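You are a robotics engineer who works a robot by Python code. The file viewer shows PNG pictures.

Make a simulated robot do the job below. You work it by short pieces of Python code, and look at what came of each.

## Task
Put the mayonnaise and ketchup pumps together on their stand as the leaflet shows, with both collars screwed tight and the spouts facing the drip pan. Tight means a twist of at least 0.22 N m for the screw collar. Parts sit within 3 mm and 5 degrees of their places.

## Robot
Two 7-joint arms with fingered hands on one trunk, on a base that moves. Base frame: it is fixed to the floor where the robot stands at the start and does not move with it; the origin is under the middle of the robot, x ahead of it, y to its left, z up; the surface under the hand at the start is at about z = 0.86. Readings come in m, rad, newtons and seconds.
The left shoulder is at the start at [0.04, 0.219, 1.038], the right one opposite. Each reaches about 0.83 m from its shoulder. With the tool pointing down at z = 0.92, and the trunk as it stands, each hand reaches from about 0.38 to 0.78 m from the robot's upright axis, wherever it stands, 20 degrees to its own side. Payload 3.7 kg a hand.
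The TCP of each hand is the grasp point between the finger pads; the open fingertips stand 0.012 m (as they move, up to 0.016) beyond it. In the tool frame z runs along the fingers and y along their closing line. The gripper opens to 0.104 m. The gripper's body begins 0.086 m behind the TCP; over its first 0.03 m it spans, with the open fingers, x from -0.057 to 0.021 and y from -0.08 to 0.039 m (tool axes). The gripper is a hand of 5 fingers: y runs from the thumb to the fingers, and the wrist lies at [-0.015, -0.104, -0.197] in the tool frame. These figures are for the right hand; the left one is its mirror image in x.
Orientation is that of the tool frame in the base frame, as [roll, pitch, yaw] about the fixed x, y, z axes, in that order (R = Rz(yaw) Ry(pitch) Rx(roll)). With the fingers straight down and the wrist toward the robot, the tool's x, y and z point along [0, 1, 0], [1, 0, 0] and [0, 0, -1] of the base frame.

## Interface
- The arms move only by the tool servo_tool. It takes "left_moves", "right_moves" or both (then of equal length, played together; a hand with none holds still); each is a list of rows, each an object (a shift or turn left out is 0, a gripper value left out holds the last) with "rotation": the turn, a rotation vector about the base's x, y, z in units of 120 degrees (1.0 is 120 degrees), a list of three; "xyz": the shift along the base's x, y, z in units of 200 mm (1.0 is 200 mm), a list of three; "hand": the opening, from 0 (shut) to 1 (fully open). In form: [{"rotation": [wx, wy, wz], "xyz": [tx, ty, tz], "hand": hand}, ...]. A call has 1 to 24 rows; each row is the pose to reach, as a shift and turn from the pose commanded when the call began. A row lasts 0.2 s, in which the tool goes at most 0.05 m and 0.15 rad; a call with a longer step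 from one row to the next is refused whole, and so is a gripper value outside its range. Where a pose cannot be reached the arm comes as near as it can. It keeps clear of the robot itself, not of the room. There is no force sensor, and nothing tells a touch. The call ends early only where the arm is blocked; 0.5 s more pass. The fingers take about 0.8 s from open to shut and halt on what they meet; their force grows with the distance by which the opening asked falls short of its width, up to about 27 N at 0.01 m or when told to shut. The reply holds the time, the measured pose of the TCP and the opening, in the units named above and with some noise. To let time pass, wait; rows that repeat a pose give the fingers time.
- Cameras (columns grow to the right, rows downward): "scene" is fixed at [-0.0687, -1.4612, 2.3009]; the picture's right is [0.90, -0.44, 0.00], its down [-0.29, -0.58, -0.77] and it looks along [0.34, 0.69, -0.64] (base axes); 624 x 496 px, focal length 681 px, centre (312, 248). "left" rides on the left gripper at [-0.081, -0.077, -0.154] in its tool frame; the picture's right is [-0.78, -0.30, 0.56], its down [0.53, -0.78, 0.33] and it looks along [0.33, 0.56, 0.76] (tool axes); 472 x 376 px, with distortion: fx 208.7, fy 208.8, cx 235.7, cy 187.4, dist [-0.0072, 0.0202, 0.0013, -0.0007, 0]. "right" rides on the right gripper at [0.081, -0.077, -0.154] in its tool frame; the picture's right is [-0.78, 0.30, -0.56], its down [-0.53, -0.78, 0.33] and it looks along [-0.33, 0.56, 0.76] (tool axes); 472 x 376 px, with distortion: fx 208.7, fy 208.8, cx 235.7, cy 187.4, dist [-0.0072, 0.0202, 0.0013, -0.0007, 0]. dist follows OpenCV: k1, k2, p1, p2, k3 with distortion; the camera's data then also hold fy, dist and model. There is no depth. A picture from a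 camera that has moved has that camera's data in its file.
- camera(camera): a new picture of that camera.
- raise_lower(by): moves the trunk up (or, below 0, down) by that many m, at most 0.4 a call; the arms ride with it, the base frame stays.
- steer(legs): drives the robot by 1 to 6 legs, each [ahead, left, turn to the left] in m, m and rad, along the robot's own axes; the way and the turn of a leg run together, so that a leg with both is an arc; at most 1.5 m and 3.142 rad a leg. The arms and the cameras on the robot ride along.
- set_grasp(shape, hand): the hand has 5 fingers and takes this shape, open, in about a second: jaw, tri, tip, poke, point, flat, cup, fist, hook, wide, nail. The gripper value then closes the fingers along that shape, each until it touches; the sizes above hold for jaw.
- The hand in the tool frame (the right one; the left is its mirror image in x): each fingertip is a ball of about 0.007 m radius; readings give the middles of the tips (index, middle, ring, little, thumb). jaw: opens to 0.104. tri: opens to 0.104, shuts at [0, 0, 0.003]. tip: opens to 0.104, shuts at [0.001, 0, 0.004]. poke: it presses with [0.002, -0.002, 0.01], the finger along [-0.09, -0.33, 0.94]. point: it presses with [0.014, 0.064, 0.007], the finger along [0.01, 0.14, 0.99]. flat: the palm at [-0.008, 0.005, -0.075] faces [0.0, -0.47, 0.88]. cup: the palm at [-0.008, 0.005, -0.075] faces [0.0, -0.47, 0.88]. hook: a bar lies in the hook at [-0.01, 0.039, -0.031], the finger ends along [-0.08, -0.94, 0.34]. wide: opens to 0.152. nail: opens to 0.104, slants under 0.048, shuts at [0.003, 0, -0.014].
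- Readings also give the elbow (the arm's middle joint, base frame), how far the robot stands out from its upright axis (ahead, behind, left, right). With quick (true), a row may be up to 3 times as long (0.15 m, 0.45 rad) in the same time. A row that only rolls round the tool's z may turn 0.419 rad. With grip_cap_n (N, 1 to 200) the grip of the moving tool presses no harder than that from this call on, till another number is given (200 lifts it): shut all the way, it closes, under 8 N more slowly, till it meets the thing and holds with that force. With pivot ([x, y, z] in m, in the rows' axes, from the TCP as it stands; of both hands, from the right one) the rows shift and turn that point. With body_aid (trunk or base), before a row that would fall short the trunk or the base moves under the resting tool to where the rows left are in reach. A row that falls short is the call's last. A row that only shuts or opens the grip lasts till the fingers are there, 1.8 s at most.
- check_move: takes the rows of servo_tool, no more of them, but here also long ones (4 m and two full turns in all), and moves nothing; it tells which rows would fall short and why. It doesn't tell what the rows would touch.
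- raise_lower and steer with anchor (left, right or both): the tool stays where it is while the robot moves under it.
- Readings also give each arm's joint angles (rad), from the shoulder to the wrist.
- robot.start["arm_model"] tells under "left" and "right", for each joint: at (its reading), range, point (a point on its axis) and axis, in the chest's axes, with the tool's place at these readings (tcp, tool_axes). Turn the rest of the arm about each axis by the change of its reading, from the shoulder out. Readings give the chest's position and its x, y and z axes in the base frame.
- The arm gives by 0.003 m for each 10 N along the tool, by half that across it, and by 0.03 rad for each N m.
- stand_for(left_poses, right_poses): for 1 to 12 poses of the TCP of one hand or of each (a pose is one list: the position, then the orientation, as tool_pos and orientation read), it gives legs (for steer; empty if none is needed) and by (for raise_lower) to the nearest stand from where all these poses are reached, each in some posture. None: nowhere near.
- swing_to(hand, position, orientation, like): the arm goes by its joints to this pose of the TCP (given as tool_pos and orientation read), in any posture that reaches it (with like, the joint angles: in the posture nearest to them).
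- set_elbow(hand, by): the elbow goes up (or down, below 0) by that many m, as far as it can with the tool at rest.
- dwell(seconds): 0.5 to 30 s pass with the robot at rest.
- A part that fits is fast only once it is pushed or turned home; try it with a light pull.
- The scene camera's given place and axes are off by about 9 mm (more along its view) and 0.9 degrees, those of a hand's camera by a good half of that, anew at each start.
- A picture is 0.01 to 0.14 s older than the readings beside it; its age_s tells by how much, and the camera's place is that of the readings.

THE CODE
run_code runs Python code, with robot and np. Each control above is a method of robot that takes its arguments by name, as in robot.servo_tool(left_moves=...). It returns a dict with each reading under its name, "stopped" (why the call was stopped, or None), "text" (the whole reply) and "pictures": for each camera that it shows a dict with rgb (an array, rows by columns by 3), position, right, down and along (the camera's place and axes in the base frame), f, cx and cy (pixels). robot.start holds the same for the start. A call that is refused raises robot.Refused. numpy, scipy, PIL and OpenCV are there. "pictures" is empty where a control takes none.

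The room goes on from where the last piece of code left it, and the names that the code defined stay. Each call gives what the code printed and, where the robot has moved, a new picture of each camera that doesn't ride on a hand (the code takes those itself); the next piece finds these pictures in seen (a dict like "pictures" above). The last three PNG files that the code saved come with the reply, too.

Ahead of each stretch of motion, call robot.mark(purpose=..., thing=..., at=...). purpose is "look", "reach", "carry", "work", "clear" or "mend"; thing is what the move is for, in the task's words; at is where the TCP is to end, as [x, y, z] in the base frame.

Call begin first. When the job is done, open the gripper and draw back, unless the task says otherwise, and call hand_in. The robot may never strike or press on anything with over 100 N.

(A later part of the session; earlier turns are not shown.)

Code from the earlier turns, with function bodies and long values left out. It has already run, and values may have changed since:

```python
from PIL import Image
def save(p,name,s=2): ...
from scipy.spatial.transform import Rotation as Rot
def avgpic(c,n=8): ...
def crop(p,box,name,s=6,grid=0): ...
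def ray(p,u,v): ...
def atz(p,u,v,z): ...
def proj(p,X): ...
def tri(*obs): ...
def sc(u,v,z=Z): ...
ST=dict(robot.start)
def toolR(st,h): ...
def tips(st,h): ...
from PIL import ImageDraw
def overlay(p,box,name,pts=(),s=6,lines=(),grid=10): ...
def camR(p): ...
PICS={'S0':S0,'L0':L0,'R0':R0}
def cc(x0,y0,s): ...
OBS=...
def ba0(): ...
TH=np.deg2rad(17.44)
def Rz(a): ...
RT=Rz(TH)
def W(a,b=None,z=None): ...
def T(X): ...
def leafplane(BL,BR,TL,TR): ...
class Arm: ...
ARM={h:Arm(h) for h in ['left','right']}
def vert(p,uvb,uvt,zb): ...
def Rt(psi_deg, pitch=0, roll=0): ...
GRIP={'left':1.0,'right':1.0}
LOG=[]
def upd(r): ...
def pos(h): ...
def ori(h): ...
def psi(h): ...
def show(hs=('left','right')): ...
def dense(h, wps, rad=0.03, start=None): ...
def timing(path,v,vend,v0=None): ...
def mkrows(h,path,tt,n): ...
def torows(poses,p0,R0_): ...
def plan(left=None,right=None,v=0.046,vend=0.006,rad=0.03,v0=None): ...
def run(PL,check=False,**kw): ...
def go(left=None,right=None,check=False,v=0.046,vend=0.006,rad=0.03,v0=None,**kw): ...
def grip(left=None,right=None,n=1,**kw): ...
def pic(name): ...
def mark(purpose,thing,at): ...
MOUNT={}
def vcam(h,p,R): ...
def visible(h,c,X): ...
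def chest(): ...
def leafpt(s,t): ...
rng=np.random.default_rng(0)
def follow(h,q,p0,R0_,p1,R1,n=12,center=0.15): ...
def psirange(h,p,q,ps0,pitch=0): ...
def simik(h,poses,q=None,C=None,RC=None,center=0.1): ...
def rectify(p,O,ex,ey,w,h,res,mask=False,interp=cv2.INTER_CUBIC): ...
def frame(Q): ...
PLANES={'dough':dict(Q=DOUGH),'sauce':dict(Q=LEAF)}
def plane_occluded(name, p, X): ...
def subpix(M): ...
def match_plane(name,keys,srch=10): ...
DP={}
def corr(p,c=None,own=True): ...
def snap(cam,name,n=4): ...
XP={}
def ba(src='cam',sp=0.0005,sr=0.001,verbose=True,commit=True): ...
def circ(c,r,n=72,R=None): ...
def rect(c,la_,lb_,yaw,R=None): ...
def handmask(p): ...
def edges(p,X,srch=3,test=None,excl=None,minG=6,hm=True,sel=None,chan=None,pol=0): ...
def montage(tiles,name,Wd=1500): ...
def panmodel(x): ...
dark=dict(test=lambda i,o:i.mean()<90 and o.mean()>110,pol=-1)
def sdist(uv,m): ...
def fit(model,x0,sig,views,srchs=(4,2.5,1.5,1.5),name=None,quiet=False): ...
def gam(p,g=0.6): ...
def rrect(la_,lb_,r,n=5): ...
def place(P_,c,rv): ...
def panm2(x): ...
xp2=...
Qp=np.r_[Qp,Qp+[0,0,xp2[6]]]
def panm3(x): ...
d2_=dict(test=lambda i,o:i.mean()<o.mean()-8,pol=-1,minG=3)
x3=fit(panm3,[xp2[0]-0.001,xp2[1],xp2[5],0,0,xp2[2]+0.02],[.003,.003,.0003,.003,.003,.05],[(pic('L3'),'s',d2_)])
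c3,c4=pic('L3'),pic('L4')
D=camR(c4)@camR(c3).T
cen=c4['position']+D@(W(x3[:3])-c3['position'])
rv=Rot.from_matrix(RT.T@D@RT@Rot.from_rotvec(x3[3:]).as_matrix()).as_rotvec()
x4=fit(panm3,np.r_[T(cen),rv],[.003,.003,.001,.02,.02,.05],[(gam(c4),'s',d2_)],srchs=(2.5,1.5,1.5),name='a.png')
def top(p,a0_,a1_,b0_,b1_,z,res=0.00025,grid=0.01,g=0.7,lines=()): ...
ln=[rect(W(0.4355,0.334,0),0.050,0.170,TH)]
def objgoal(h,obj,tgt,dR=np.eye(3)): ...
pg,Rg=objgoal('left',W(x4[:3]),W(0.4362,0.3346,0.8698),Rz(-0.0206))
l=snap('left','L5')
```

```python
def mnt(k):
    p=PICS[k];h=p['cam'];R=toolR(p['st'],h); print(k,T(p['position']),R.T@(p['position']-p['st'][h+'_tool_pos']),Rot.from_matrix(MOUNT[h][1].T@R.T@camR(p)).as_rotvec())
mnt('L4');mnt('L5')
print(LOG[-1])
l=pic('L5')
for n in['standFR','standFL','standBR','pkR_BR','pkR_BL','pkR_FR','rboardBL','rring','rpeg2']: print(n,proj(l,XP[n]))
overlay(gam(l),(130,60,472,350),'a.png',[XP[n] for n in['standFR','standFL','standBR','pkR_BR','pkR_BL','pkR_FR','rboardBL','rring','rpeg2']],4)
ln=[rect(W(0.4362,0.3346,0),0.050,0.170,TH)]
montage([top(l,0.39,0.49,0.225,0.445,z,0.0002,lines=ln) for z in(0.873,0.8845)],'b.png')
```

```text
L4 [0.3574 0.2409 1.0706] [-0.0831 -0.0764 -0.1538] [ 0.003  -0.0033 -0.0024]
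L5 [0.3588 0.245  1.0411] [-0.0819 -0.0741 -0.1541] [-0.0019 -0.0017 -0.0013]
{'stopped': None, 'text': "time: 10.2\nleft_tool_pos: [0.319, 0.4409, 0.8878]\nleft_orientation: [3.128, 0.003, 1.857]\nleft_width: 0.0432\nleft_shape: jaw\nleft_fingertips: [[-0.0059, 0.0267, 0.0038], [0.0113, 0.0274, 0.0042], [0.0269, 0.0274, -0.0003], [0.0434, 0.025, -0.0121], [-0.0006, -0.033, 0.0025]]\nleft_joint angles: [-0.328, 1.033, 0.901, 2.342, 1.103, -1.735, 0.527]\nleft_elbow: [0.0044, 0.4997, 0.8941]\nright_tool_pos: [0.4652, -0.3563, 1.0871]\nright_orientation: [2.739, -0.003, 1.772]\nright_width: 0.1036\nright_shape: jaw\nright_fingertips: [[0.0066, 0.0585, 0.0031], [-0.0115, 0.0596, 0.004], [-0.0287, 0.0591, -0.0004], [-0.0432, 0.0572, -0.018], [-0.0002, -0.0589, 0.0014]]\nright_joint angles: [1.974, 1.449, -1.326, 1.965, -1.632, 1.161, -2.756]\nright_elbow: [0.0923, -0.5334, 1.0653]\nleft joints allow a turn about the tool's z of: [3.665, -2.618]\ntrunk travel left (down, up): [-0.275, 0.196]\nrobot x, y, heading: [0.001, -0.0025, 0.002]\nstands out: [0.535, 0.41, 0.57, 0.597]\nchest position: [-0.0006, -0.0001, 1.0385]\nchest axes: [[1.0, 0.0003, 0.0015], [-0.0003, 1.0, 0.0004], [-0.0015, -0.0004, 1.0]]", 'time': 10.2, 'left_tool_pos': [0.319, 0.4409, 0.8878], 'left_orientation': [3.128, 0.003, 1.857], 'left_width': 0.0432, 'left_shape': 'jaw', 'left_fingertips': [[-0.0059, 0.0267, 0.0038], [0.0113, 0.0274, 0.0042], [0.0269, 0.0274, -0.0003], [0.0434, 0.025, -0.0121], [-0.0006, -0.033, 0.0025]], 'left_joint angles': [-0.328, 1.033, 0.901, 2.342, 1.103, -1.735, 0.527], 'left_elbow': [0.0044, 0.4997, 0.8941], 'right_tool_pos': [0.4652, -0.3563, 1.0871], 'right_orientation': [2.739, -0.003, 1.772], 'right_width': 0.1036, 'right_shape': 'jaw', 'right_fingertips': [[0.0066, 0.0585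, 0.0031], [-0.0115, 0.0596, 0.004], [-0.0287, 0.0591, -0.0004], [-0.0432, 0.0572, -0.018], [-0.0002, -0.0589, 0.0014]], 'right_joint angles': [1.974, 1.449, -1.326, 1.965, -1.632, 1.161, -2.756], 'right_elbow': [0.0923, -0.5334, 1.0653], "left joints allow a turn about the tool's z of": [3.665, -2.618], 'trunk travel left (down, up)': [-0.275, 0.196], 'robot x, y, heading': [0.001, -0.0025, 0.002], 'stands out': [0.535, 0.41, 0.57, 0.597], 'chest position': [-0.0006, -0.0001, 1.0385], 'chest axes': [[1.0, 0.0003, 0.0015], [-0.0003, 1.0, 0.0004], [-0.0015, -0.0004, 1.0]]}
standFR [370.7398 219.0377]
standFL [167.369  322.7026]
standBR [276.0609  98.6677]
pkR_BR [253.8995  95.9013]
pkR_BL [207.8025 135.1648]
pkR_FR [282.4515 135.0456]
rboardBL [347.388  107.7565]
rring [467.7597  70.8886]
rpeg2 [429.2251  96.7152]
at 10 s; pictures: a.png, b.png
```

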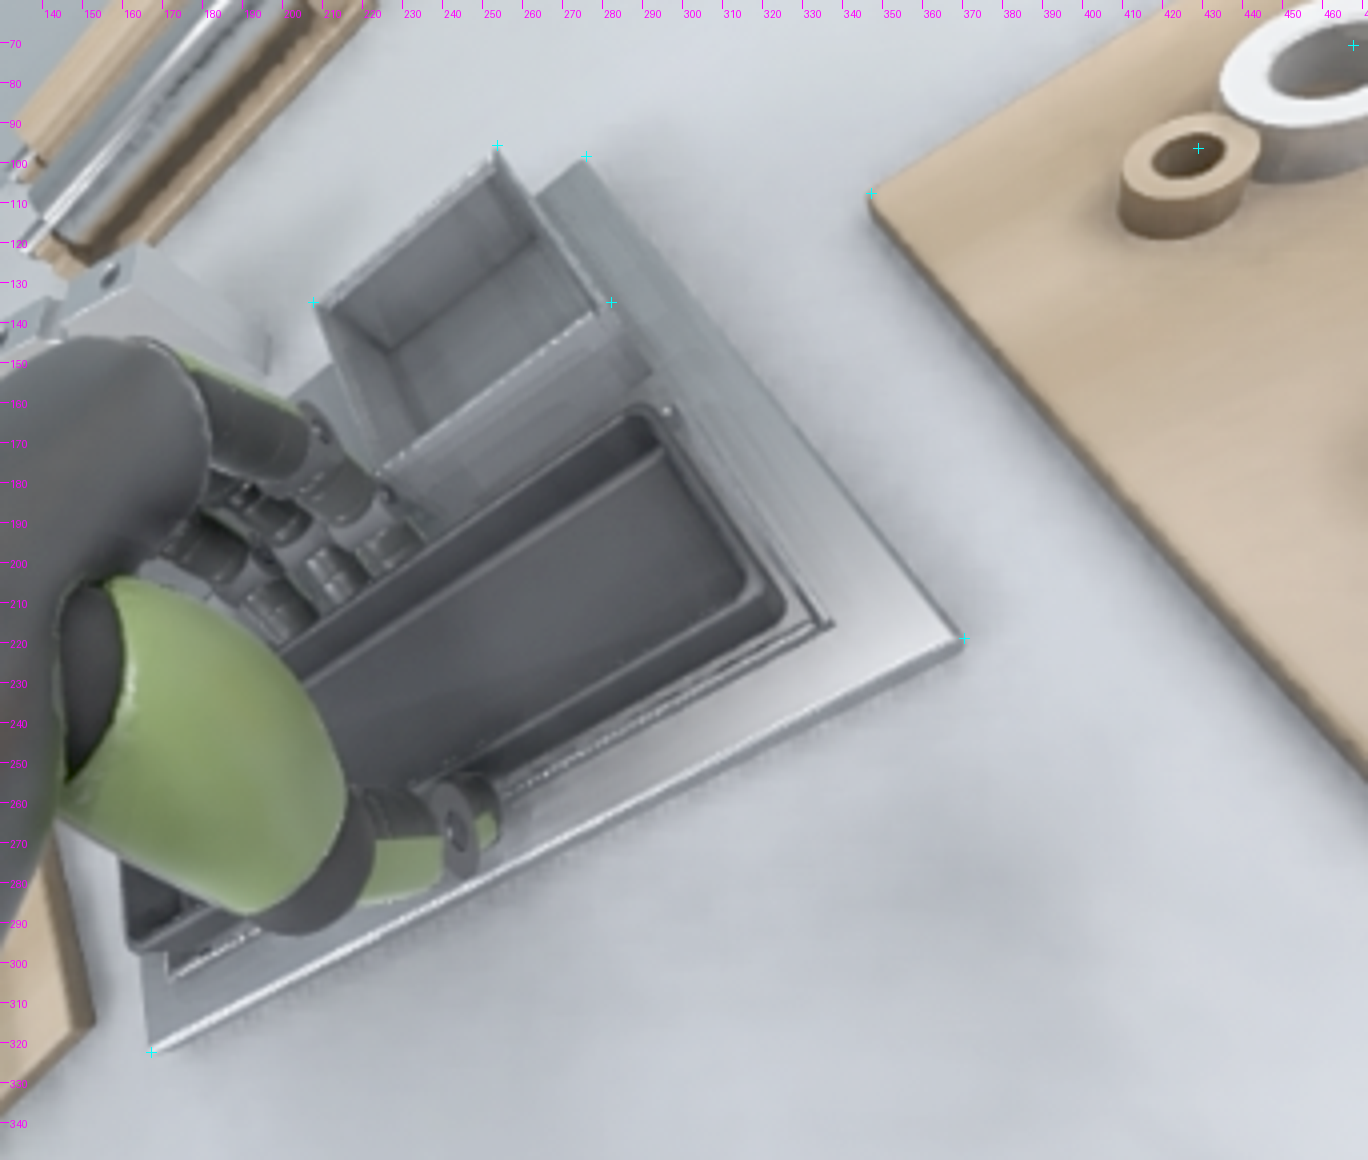

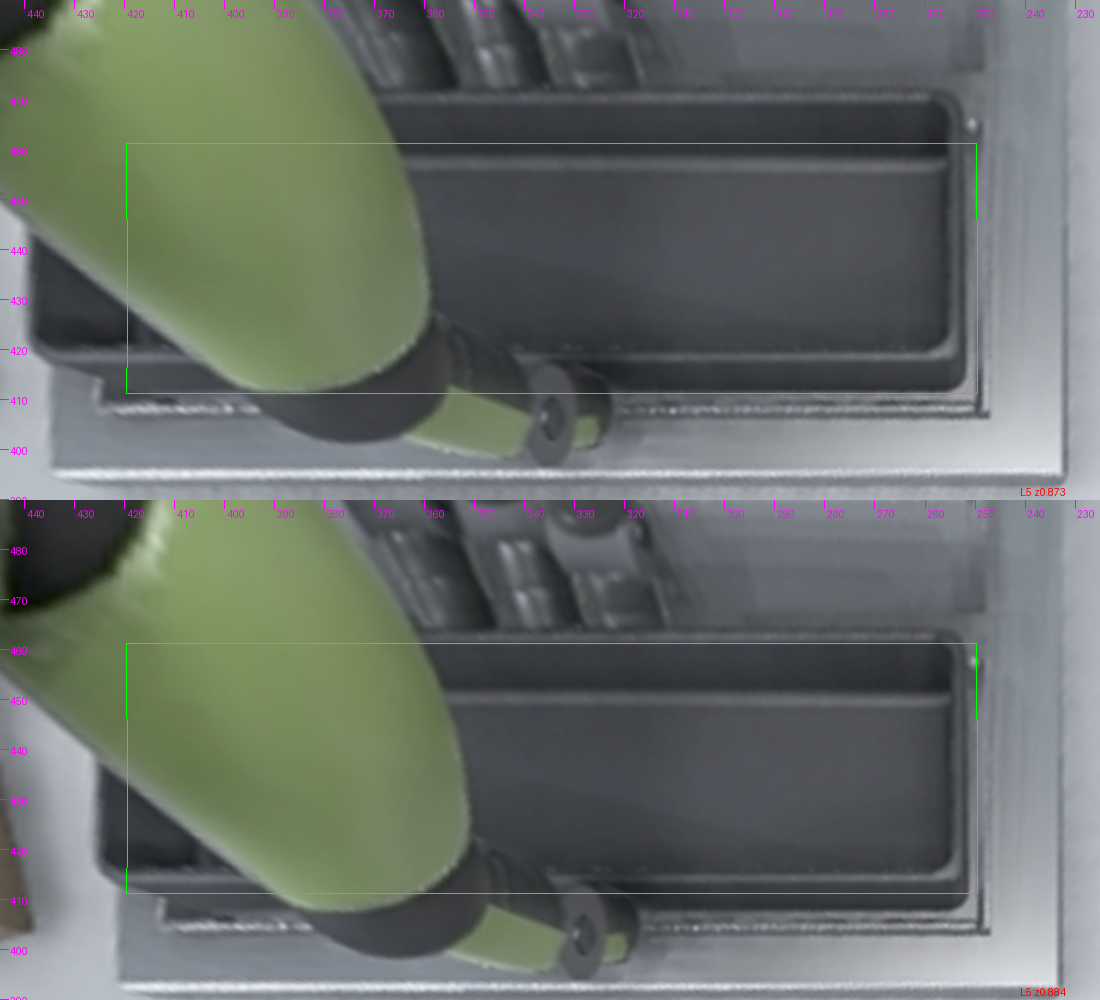

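```python
# nominal mounts: mean over all pictures (mirror symmetric)
MIR=np.diag([-1,1,1.]); Rs=[]
for k,p in PICS.items():
    if p['cam']!='scene' and k!='L3':
        M=toolR(p['st'],p['cam']).T@camR(p); Rs.append(M if p['cam']=='right' else MIR@M@MIR)
Rm=Rot.from_matrix(Rs).mean().as_matrix(); print(Rm)
MOUNT={'right':(np.array([0.081,-0.077,-0.154]),Rm),'left':(np.array([-0.081,-0.077,-0.154]),MIR@Rm@MIR)}
def rpos(h): return np.array(ST[h+'_tool_pos'])
def rori(h): return toolR(ST,h)
def meanpose(L,w=None):
    w=np.ones(len(L)) if w is None else np.array(w,float)
    return np.average([p for p,R in L],0,w),Rot.from_matrix([R for p,R in L]).mean(w).as_matrix()
def cam2tool(h,P_,R_): Rt_=R_@MOUNT[h][1].T; return P_-Rt_@MOUNT[h][0],Rt_
def setpose(p,pose):
    h=p['cam']; p['position']=pose[0]+pose[1]@MOUNT[h][0]; p['right'],p['down'],p['along']=(pose[1]@MOUNT[h][1]).T
for k,p in PICS.items():
    if p['cam']!='scene':
        h=p['cam']; p['given']=cam2tool(h,np.array(p['position']),camR(p)); p['read']=(np.array(p['st'][h+'_tool_pos']),toolR(p['st'],h)); setpose(p,meanpose([p['given'],p['read']]))
BEL={'left':(pg,Rg),'right':meanpose([PICS['R1']['given'],PICS['R1']['read'],(rpos('right'),rori('right'))])}
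def pos(h): return BEL[h][0].copy()
def ori(h): return BEL[h][1].copy()
def dpose(A,B): return np.round(T(A[0]-B[0])*1000,1),np.round(T(Rot.from_matrix(A[1]@B[1].T).as_rotvec())*1000,0)
def snap(cam,name,n=4,wb=1.0):
    p=avgpic(cam,n); p['cam']=cam; p['name']=name; p['st']=dict(ST); PICS[name]=p; DP.pop(name,None)
    if cam!='scene':
        p['given']=cam2tool(cam,np.array(p['position']),camR(p)); p['read']=(rpos(cam),rori(cam)); p['bel']=BEL[cam]
        setpose(p,meanpose([p['given'],p['read'],p['bel']],[1,1,wb])); print(name,'cam-cmd',*dpose(p['given'],p['bel']),'read-cmd',*dpose(p['read'],p['bel']))
    return corr(p)
def toolof(name):
    p=PICS[name]; q=corr(p,c=np.zeros(6)); return cam2tool(p['cam'],q['position'],camR(q))
def sync(name): BEL[PICS[name]['cam']]=toolof(name)
def resync(hs=('left','right')):
    for h in hs: BEL[h]=(rpos(h),rori(h))
def psiof(R): y=RT.T@R[:,1]; return np.rad2deg(np.arctan2(y[1],y[0]))
def psi(h): return psiof(ori(h))
def show(hs=('left','right')):
    for h in hs:
        z=RT.T@rori(h)[:,2]
        print(h,'T',T(rpos(h)),'psi %.2f'%psiof(rori(h)),'tilt',np.round(np.rad2deg(z[:2]),2),'read-cmd',*dpose((rpos(h),rori(h)),BEL[h]),'w',ST[h+'_width'],'elb',np.round(T(ST[h+'_elbow']),3),'q',np.round(ST[h+'_joint angles'],2))
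    b=ST['robot x, y, heading']; print('t',ST['time'],'base',T([b[0],b[1],0])[:2],'hd %.1f'%np.rad2deg(b[2]-TH),'chest z',ST['chest position'][2])
def run(PL,check=False,**kw):
    n=len(next(iter(PL.values())))
    if check:
        st=max(1,int(np.ceil(n/24))); idx=list(range(n-1,-1,-st))[::-1]
        r=robot.check_move(**{h+'_moves':torows([PL[h][i] for i in idx],*BEL[h]) for h in PL}); r['ok']='every row is in reach' in r['text']; print(n,'rows:',r['text'] if not r['ok'] else 'in reach'); return r
    nc=int(np.ceil(n/24)); cuts=np.round(np.linspace(0,n,nc+1)).astype(int)
    for i0,i1 in zip(cuts[:-1],cuts[1:]):
        r=upd(robot.servo_tool(**{h+'_moves':torows(PL[h][i0:i1],*BEL[h]) for h in PL},**kw))
        for h in PL: BEL[h]=PL[h][i1-1][:2]; GRIP[h]=PL[h][i1-1][2]
        extra=[l for l in r['text'].split('\n') if l.split(':')[0] not in KEYS and 'joints allow' not in l]
        if extra: print('NOTE',extra)
        if r.get('stopped'): show(list(PL)); resync(list(PL)); raise RuntimeError('stopped: '+str(r['stopped']))
    return r
KEYS=set(robot.start.keys())
def gw(w): return float(np.clip(np.interp(w,[0,0.0645,0.0771,0.1037],[0,0.62,0.76,1.0]),0,1))
mark('clear','drip pan',pos('left')+[0,0,0.11])
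grip(left=gw(0.058),grip_cap_n=200)
go(left=[(pos('left')+[0,0,0.05],None),(pos('left')+W(0.0,-0.02,0.11),None,0.8)],vend=0.012); show()
l=snap('left','L6'); snap('scene','S6'); save(l,'a.png',3)
```

```text
[[-0.7756 -0.5356 -0.3341]
 [ 0.2969 -0.7765  0.5558]
 [-0.5571  0.3319  0.7612]]
left T [0.4392 0.3052 0.9955] psi -1.50 tilt [ 0.26 -0.18] read-cmd [2.1 1.  0.8] [-0. -2. -0.] w 0.082 elb [0.204 0.496 0.994] q [-0.14  1.38  0.93  2.24  1.4  -1.85  0.71]
right T [ 0.3383 -0.481   1.0861] psi -6.13 tilt [22.18 -2.26] read-cmd [-0.6 -0.6 -0.2] [-1.  1. -2.] w 0.1036 elb [-0.073 -0.537  1.066] q [ 1.97  1.45 -1.33  1.96 -1.63  1.16 -2.76]
t 12.9 base [ 0.0002 -0.0027] hd -17.3 chest z 1.0379
L6 cam-cmd [2.  0.  0.6] [ 0. -2.  4.] read-cmd [2.1 1.  0.8] [-0. -2. -0.]
at 13 s; pictures: scene, a.png
```

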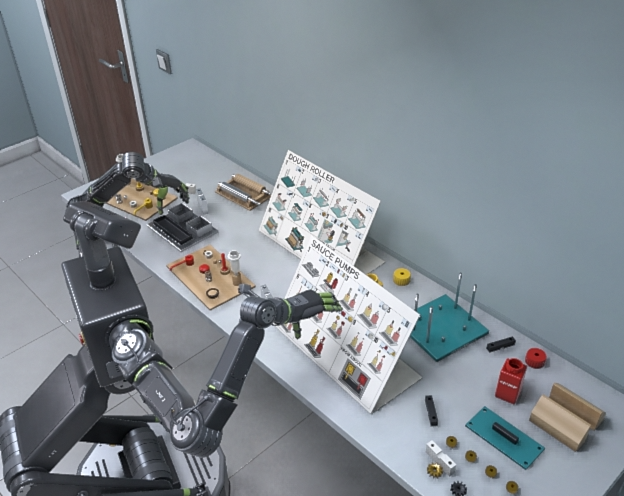

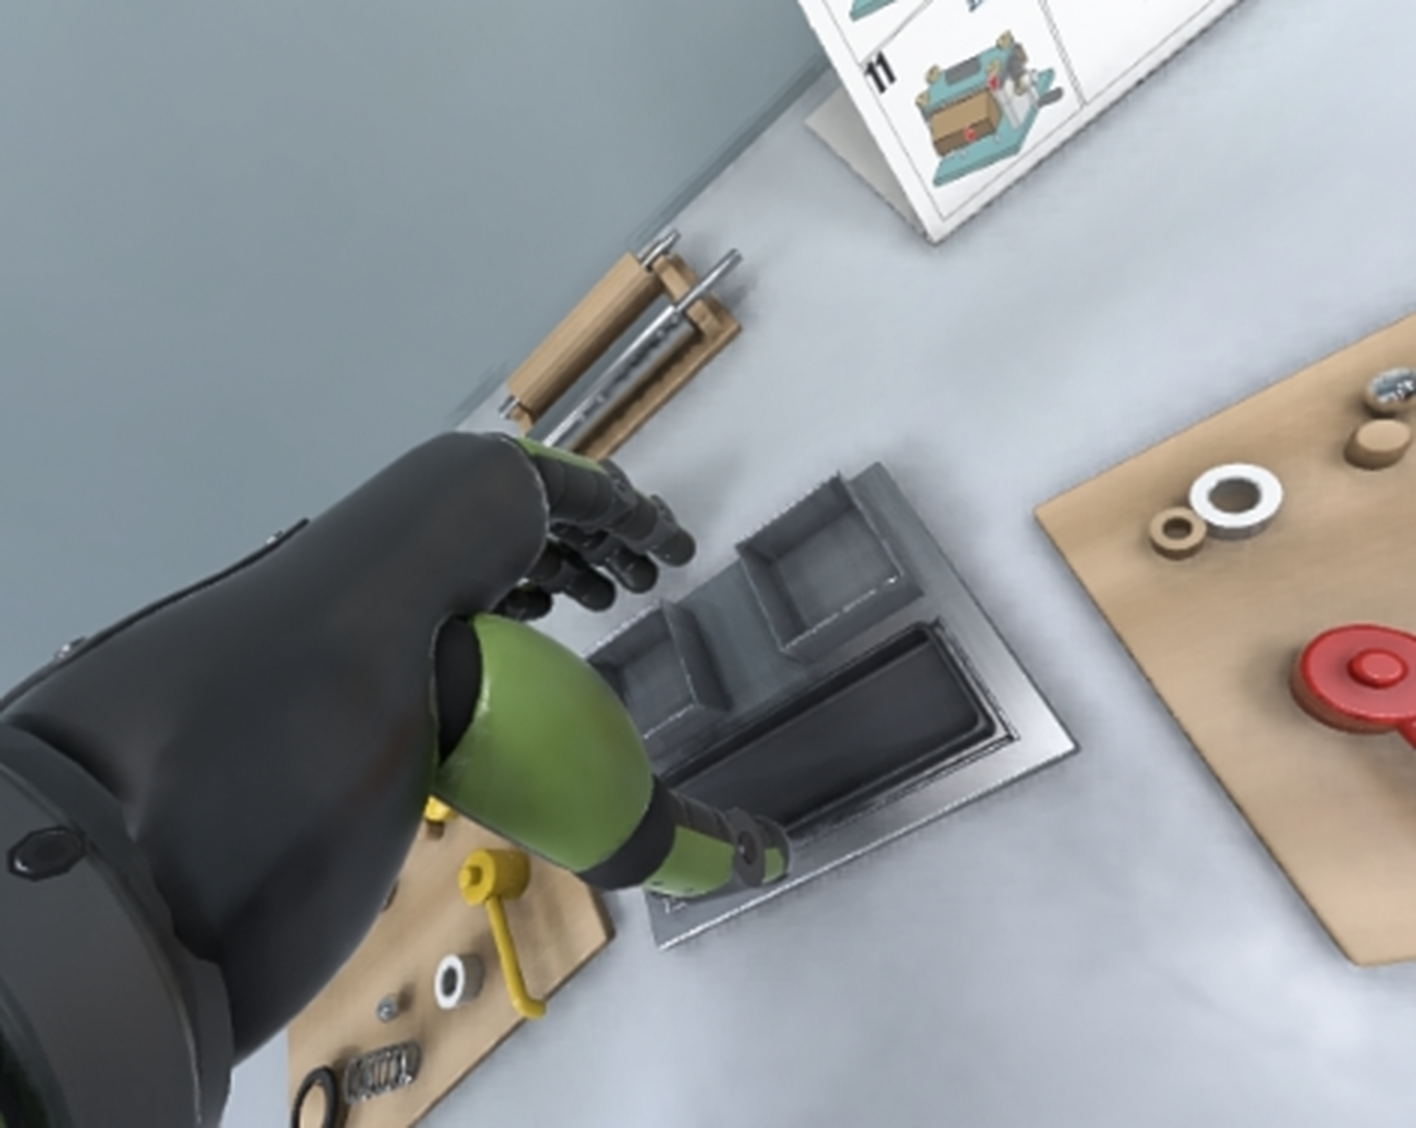

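```python
crop(gam(pic('R0')),(100,310,400,376),'a.png',5,10)
crop(gam(pic('S6')),(0,300,624,496),'b.png',2,20)
crop(pic('S6'),(480,330,560,415),'c.png',12,5)
for z in(0,0.3,0.6,0.8): print(z,T(atz(pic('R0'),350,345,z)),T(atz(pic('R0'),310,343,z)),T(atz(pic('R0'),320,372,z)))
for uv in[(228,470),(200,420),(170,413),(226,495)]: print(uv,T(atz(pic('S6'),*uv,0.2)))
```

```text
0 [-0.0108 -1.9738  0.    ] [ 0.0343 -1.4749  0.    ] [-0.1339 -1.55    0.    ]
0.3 [ 0.0811 -1.49    0.3   ] [ 0.1153 -1.1109  0.3   ] [-0.0125 -1.1681  0.3   ]
0.6 [ 0.1729 -1.0063  0.6   ] [ 0.1963 -0.747   0.6   ] [ 0.109  -0.7861  0.6   ]
0.8 [ 0.2342 -0.6837  0.8   ] [ 0.2503 -0.5044  0.8   ] [ 0.1899 -0.5314  0.8   ]
(228, 470) [ 0.216  -0.1526  0.2   ]
(200, 420) [0.2734 0.0896 0.2   ]
(170, 413) [0.2111 0.1959 0.2   ]
(226, 495) [ 0.151 -0.224  0.2  ]
at 13 s; pictures: a.png, b.png, c.png
```

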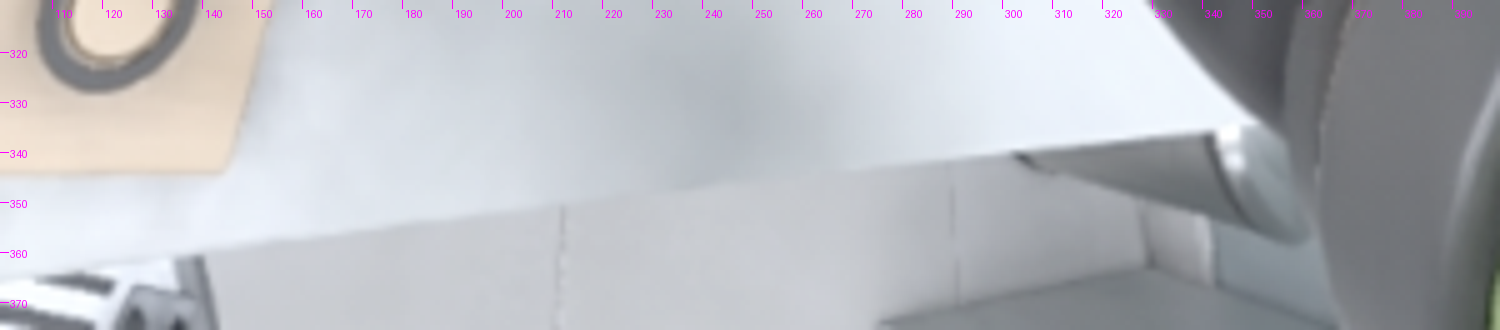

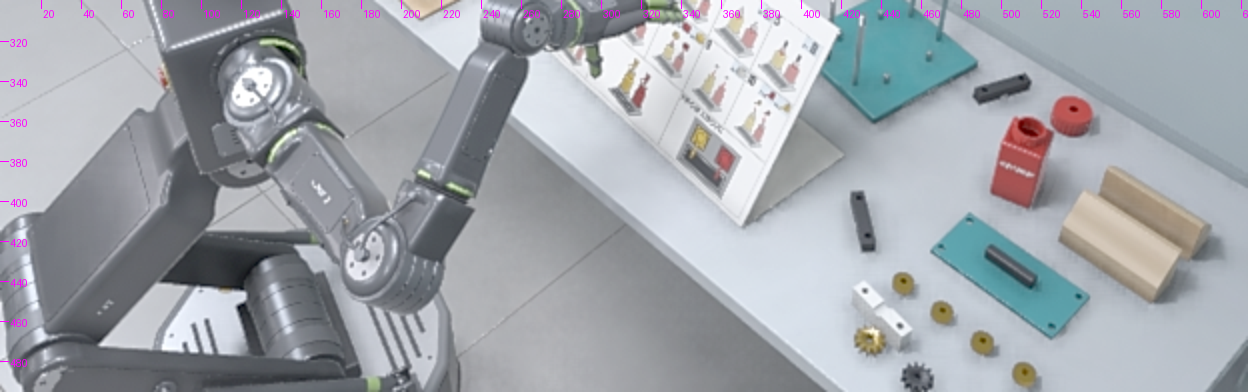

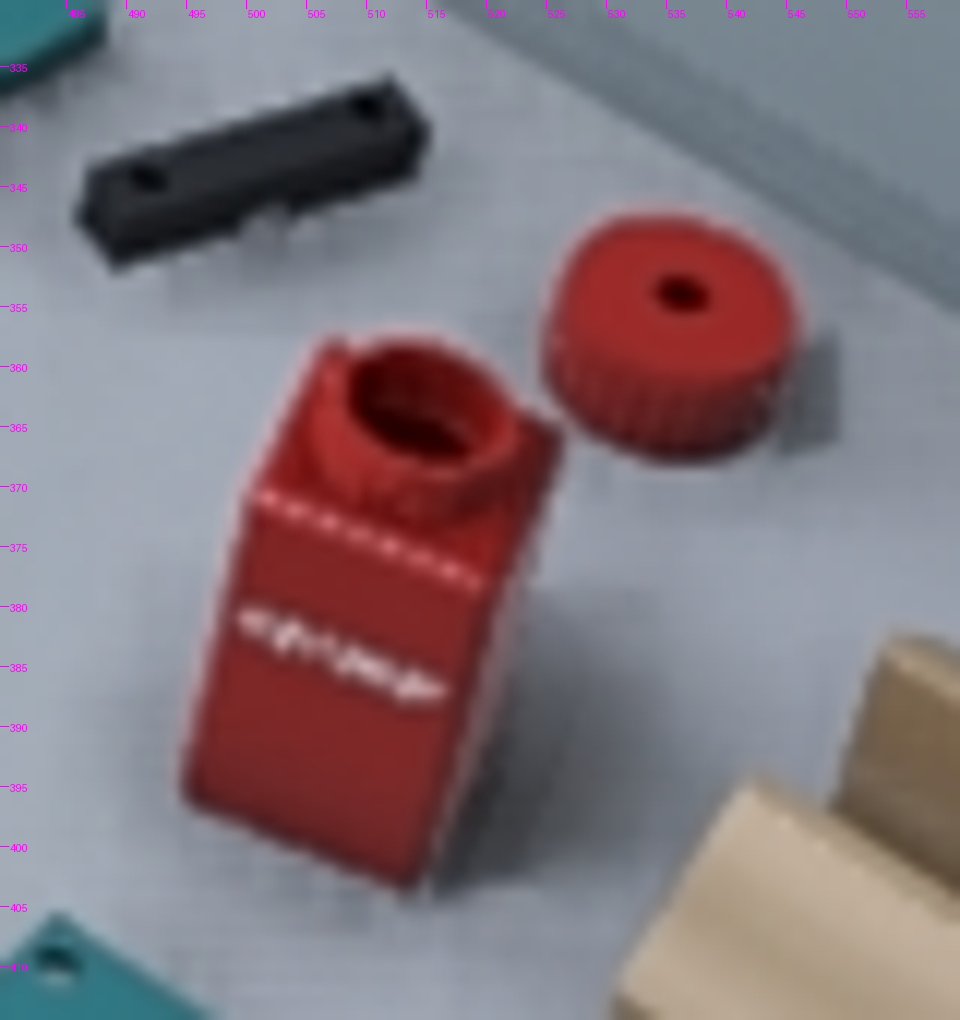

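```python
print([T(atz(pic('R0'),*uv,0)) for uv in[(275,374),(330,363)]])
ZT=0.863
redc=lambda c:c[...,0]-(c[...,1]+c[...,2])/2
yelc=lambda c:(c[...,0]+c[...,1])/2-c[...,2]
def jarm(x):
    a,b,yaw,w,hb,rn,hn=x; Q=rrect(w,w,0.003); B=place(np.r_[Q,Q+[0,0,hb]],W(a,b,ZT),[0,0,yaw]); N=circ(W(a,b,ZT+hn),rn)
    return {'s':np.r_[B,N],'body':B,'hole':circ(W(a,b,ZT+hn),rn-0.003)}
c6=cc(480,330,12); s6=pic('S6')
print(vert(s6,c6(185,800),c6(252,492),ZT),vert(s6,c6(412,892),c6(485,585),ZT))
xr=fit(jarm,[0.665,-0.87,0.3,0.056,0.09,0.02,0.11],[.01,.01,.2,.003,.01,.003,.01],[(s6,'s',dict(chan=redc,pol=-1)),(s6,'hole',dict(pol=1,chan=lambda c:c[...,0]))],name='a.png')
crop(s6,(355,255,420,300),'b.png',16,5)
for z in(0.885,0.89,0.895): print('rcollar',T(atz(s6,*c6(682,292),z)))
```

```text
[array([-0.0947, -1.1189,  0.    ]), array([-0.0975, -1.6767,  0.    ])]
(array([ 0.633 , -0.8563,  0.863 ]), np.float64(0.10110838570988537), array([0.4696, 0.1112])) (array([ 0.6469, -0.9052,  0.863 ]), np.float64(0.10042717578571106), array([0.6937, 0.1851]))
fit [ 0.671  -0.8672  0.3414  0.0566  0.0978  0.0267  0.11  ] 
 +- [0.0053 0.0024 0.0782 0.0028 0.0062 0.0005 0.006 ]
   [('S6', 's', 6, 0.18), ('S6', 'hole', 43, 0.35)]
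rcollar [ 0.8201 -0.8592  0.885 ]
rcollar [ 0.8155 -0.8611  0.89  ]
rcollar [ 0.8108 -0.8629  0.895 ]
at 13 s; pictures: a.png, b.png
```

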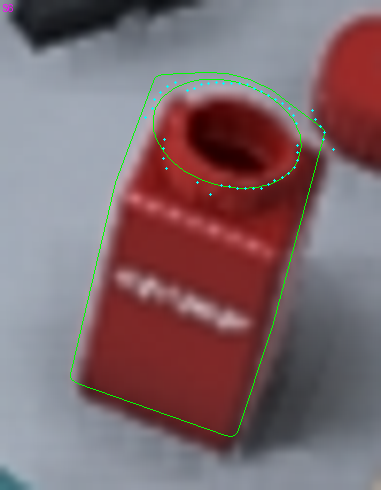

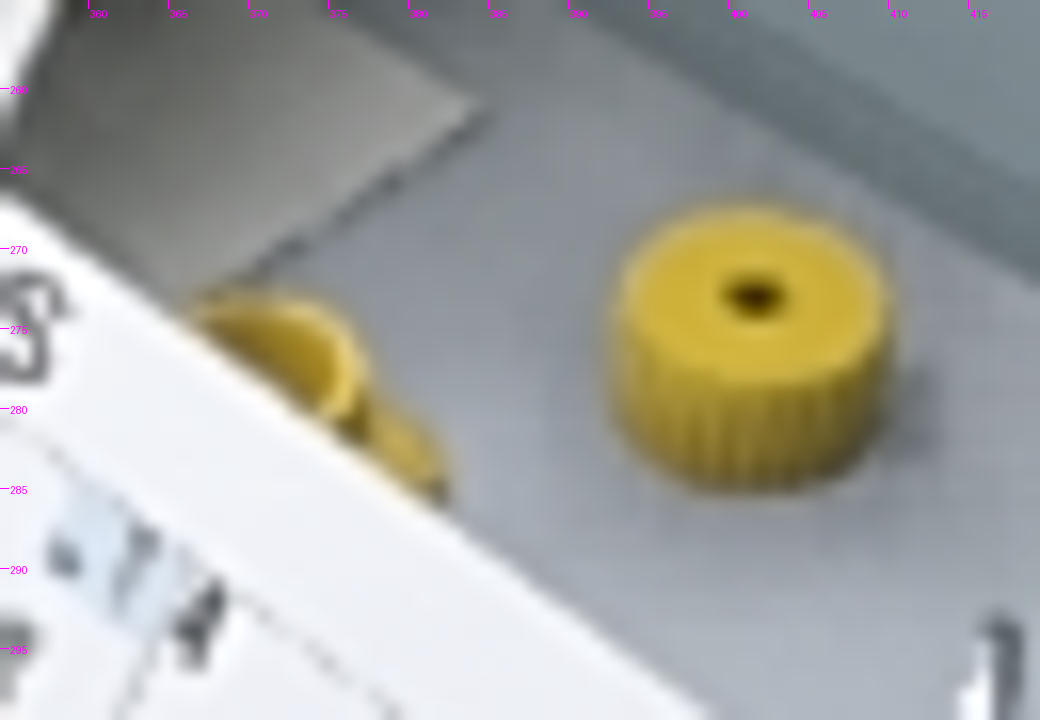

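```python
xr=fit(jarm,[0.666,-0.873,0.3,0.055,0.10,0.02,0.118],[.01,.01,.2,.003,.01,.003,.01],[(s6,'s',dict(chan=redc,pol=1)),(s6,'hole',dict(pol=-1,chan=lambda c:c[...,0]))],srchs=(2,1.5,1.5))
c7=cc(355,255,16); print('yellow neck',T(atz(s6,*c7(262,360),ZT+xr[6])),'corner',T(atz(s6,*c7(445,462),ZT+xr[4])))
def rectdist(X,Q):
    a,b=frame(Q); L=(X-Q[0])@np.array([a,b]).T; C=Q[0]+np.clip(L[:,:1],0,np.linalg.norm(Q[1]-Q[0]))*a+np.clip(L[:,1:],0,np.linalg.norm(Q[3]-Q[0]))*b
    return np.linalg.norm(X-C,axis=1)
def spheres(h,q,C,RC):
    t,R,Ps,As=ARM[h].fk(q); m=1 if h=='right' else -1; tl_=lambda x,y,z:t+R@[m*x,y,z]; S=[]
    def cap(a,b,r,nm,n=6):
        for X in np.linspace(a,b,n): S.append((C+RC@X,r,nm))
    cap(Ps[2],Ps[3],0.058,'upper');cap(Ps[3],Ps[4],0.06,'elbow',3);cap(Ps[4],Ps[5],0.047,'fore',9);cap(Ps[5],Ps[6],0.047,'wrist',3)
    cap(Ps[6],tl_(-0.017,-0.01,-0.09),0.042,'hand',4);cap(tl_(0.085,-0.083,-0.163),tl_(0.06,-0.08,-0.16),0.03,'cam',2)
    for x in(0.006,-0.043): cap(tl_(x,0.03,-0.075),tl_(x,0.055,0.0),0.015,'fing',4)
    cap(tl_(0,-0.04,-0.09),tl_(0,-0.055,0),0.016,'thumb',4)
    return np.array([s[0] for s in S]),np.array([s[1] for s in S]),[s[2] for s in S]
def clear(h,q,C=None,RC=None):
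    if C is None: C,RC=chest()
    X,r,nm=spheres(h,q,C,RC); d=np.minimum(rectdist(X,PLANES['sauce']['Q']),rectdist(X,PLANES['dough']['Q']))-r; i=d.argmin(); return round(d[i],3),nm[i]
def family(h,p,R,C,RC,q=None,step=0.08):
    # all postures (elbow swivel) of the present wrist branch for this pose
    A=ARM[h]; pc,Rc_=RC.T@(p-C),RC.T@R; ok=False
    if q is not None: q,ok=A.ik(pc,Rc_,q,80)
    for tr_ in range(25):
        if ok: break
        q=np.array([rng.uniform(0.3,2),rng.uniform(0.5,1.6),rng.uniform(-1.6,0),1.4,1.5,-1.2,rng.uniform(-2.8,2.8)]); 
        if h=='right': q[4]*=-1;q[5]*=-1
        q,ok=A.ik(pc,Rc_,q,80); ok=ok and (q[5]<0)==(h=='left')
    if not ok: return []
    out=[q]
    for sg in(1,-1):
        qq=q.copy(); nprev=None
        for i in range(60):
            t,_,Ps,As=A.fk(qq); J=np.r_[np.cross(As,t-Ps).T,As.T]; n=np.linalg.svd(J)[2][-1]
            if nprev is None: n=n*np.sign(n[2])*sg
            elif n@nprev<0: n=-n
            nprev=n; q2=qq+step*n
            if (q2<A.lim[:,0]+0.04).any() or (q2>A.lim[:,1]-0.04).any(): break
            qq,ok=A.ik(pc,Rc_,q2,10)
            if not ok: break
            out=out+[qq] if sg>0 else [qq]+out
    return out
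def report(h,p,R,a,b,hd,zc=1.23):
    C=W(a,b,zc);RC=Rz(TH+np.deg2rad(hd)); F=family(h,p,R,C,RC)
    if not F: return 'unreachable'
    o=[(clear(h,q,C,RC),round((C+RC@ARM[h].fk(q)[2][3])[2],2),q) for q in F]; best=max(o,key=lambda t:t[0][0]); good=[e for c,e,q in o if c[0]>0.015]
    return 'best %s elbz %.2f q %s | all elbz %.2f..%.2f good %s'%(best[0],best[1],np.round(best[2],1),min(e for c,e,q in o),max(e for c,e,q in o),(min(good),max(good)) if good else None)
for base in[(0.08,-0.70,0),(0.08,-0.55,0)]:
    print(base)
    for ps,z,pit,rol in[(90,0.95,0,0),(105,0.95,0,0),(75,0.95,0,0),(45,0.975,0,0),(60,0.975,0,0),(-90,0.95,0,10),(-90,0.95,0,-10)]:
        print(' L',ps,z,rol,report('left',W(0.65,-0.393,z),Rt(ps,pit,rol),*base))
    print(' R',report('right',W(0.666,-0.873,0.95),Rt(18),*base))
```

```text
fit [ 0.6648 -0.8719  0.2684  0.0523  0.095   0.0186  0.1175] 
 +- [0.0006 0.0003 0.0165 0.0006 0.0019 0.0004 0.0008]
   [('S6', 's', 112, 0.09), ('S6', 'hole', 34, 0.24)]
yellow neck [ 0.651  -0.3921  0.9805] corner [ 0.6734 -0.4183  0.958 ]
(0.08, -0.7, 0)
 L 90 0.95 0 best (np.float64(0.047), 'fore') elbz 1.30 q [ 1.9  0.3 -2.5  1.2  1.7 -1.4  2.3] | all elbz 1.15..1.30 good (np.float64(1.22), np.float64(1.3))
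 L 105 0.95 0 best (np.float64(-0.046), 'elbow') elbz 1.08 q [ 1.  -0.3  0.6  1.  -1.3 -1.8  1.4] | all elbz 1.06..1.09 good None
 L 75 0.95 0 best (np.float64(0.033), 'fore') elbz 1.31 q [ 1.9  0.4 -2.5  1.4  1.5 -1.3  2.2] | all elbz 1.10..1.31 good (np.float64(1.24), np.float64(1.31))
 L 45 0.975 0 best (np.float64(0.016), 'wrist') elbz 1.34 q [ 2.   0.6 -2.5  1.6  1.2 -1.   1.9] | all elbz 0.99..1.34 good (np.float64(1.23), np.float64(1.34))
 L 60 0.975 0 best (np.float64(0.032), 'wrist') elbz 1.34 q [ 2.   0.5 -2.5  1.5  1.4 -1.2  2.1] | all elbz 1.01..1.34 good (np.float64(1.21), np.float64(1.34))
 L -90 0.95 10 best (np.float64(-0.013), 'cam') elbz 1.26 q [ 1.8  0.7 -2.3  1.   2.8 -1.  -1.9] | all elbz 1.06..1.26 good None
 L -90 0.95 -10 unreachable
 R best (np.float64(0.123), 'cam') elbz 1.32 q [ 2.   0.5 -2.5  1.6 -1.9  0.4 -2.1] | all elbz 1.03..1.32 good (np.float64(1.03), np.float64(1.32))
(0.08, -0.55, 0)
 L 90 0.95 0 best (np.float64(0.048), 'fore') elbz 1.30 q [ 1.8 -0.  -2.5  1.1  1.9 -1.4  2.4] | all elbz 1.18..1.30 good (np.float64(1.22), np.float64(1.3))
 L 105 0.95 0 best (np.float64(0.052), 'fore') elbz 1.27 q [ 1.7 -0.1 -2.5  0.8  2.  -1.6  2.5] | all elbz 1.19..1.27 good (np.float64(1.21), np.float64(1.27))
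 L 75 0.95 0 best (np.float64(0.036), 'fore') elbz 1.31 q [ 1.9  0.  -2.5  1.2  1.7 -1.3  2.3] | all elbz 1.15..1.31 good (np.float64(1.23), np.float64(1.31))
 L 45 0.975 0 best (np.float64(0.016), 'wrist') elbz 1.36 q [ 2.   0.2 -2.5  1.5  1.5 -1.1  2.1] | all elbz 1.06..1.36 good (np.float64(1.22), np.float64(1.36))
 L 60 0.975 0 best (np.float64(0.032), 'wrist') elbz 1.34 q [ 2.   0.1 -2.5  1.4  1.6 -1.2  2.2] | all elbz 1.14..1.34 good (np.float64(1.21), np.float64(1.34))
 L -90 0.95 10 best (np.float64(-0.013), 'cam') elbz 1.28 q [ 1.8  0.5 -2.3  1.2  2.8 -0.7 -1.6] | all elbz 1.03..1.28 good None
 L -90 0.95 -10 best (np.float64(0.03), 'fore') elbz 1.23 q [ 1.6  0.3 -2.2  0.7  2.8 -1.3 -1.5] | all elbz 1.10..1.23 good (np.float64(1.21), np.float64(1.23))
 R best (np.float64(0.123), 'cam') elbz 1.30 q [ 1.9  0.8 -2.5  1.5 -1.3  0.4 -2.9] | all elbz 1.17..1.30 good (np.float64(1.17), np.float64(1.3))
at 13 s; pictures: none, as the robot has not moved
```

```python
def basepose():
    b=ST['robot x, y, heading']; return np.array([b[0],b[1],0.]),b[2]
def leg_to(a,b,hd):
    p,h0=basepose(); th=TH+np.deg2rad(hd)-h0; d=Rz(-h0-th/2)@(W(a,b,0)-p)/np.sinc(th/2/np.pi); return [float(d[0]),float(d[1]),float(th)]
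def drive(legs):
    r=upd(robot.steer(legs=legs)); resync()
    extra=[l for l in r['text'].split('\n') if l.split(':')[0] not in KEYS and 'joints allow' not in l]
    if extra: print('NOTE',extra)
    return r
mark('reach','mayonnaise jar and ketchup jar',W(0.43,-0.22,1.185))
r=upd(robot.raise_lower(by=0.19)); resync(); show()
lg=leg_to(0.09,-0.64,0); print(lg)
drive([lg]); show(); print(ST['stands out'],ST['trunk travel left (down, up)'])
l=snap('left','L7'); rr=snap('right','R7'); snap('scene','S7'); save(l,'a.png',3); save(rr,'b.png',3)
```

```text
left T [0.4388 0.3052 1.1827] psi -1.50 tilt [ 0.2  -0.29] read-cmd [0. 0. 0.] [0. 0. 0.] w 0.082 elb [0.201 0.496 1.181] q [-0.18  1.38  0.96  2.24  1.4  -1.84  0.71]
right T [ 0.3396 -0.4802  1.2765] psi -6.13 tilt [22.18 -2.26] read-cmd [0. 0. 0.] [0. 0. 0.] w 0.1036 elb [-0.07  -0.533  1.254] q [ 1.98  1.45 -1.33  1.96 -1.63  1.16 -2.76]
t 16.0 base [ 0.0002 -0.0027] hd -17.3 chest z 1.2258
[0.18546738906520918, -0.6188752333361305, 0.3023854215478111]
left T [ 0.418  -0.2137  1.1839] psi 16.15 tilt [ 0.23 -0.05] read-cmd [0. 0. 0.] [0. 0. 0.] w 0.082 elb [ 0.135 -0.105  1.182] q [-0.18  1.39  0.96  2.23  1.41 -1.84  0.71]
right T [ 0.5608 -0.9935  1.2764] psi 11.48 tilt [21.94  4.52] read-cmd [0. 0. 0.] [0. 0. 0.] w 0.1036 elb [ 0.184 -1.17   1.254] q [ 1.98  1.44 -1.33  1.96 -1.63  1.16 -2.76]
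t 19.9 base [ 0.0908 -0.6419] hd 0.2 chest z 1.227
[0.537, 0.295, 0.604, 0.595] [-0.464, 0.007]
L7 cam-cmd [ 0.5 -2.  -0.5] [-2. -3.  2.] read-cmd [0. 0. 0.] [0. 0. 0.]
R7 cam-cmd [-0.5  0.8  1.6] [2. 3. 2.] read-cmd [0. 0. 0.] [0. 0. 0.]
at 20 s; pictures: scene, a.png, b.png
```

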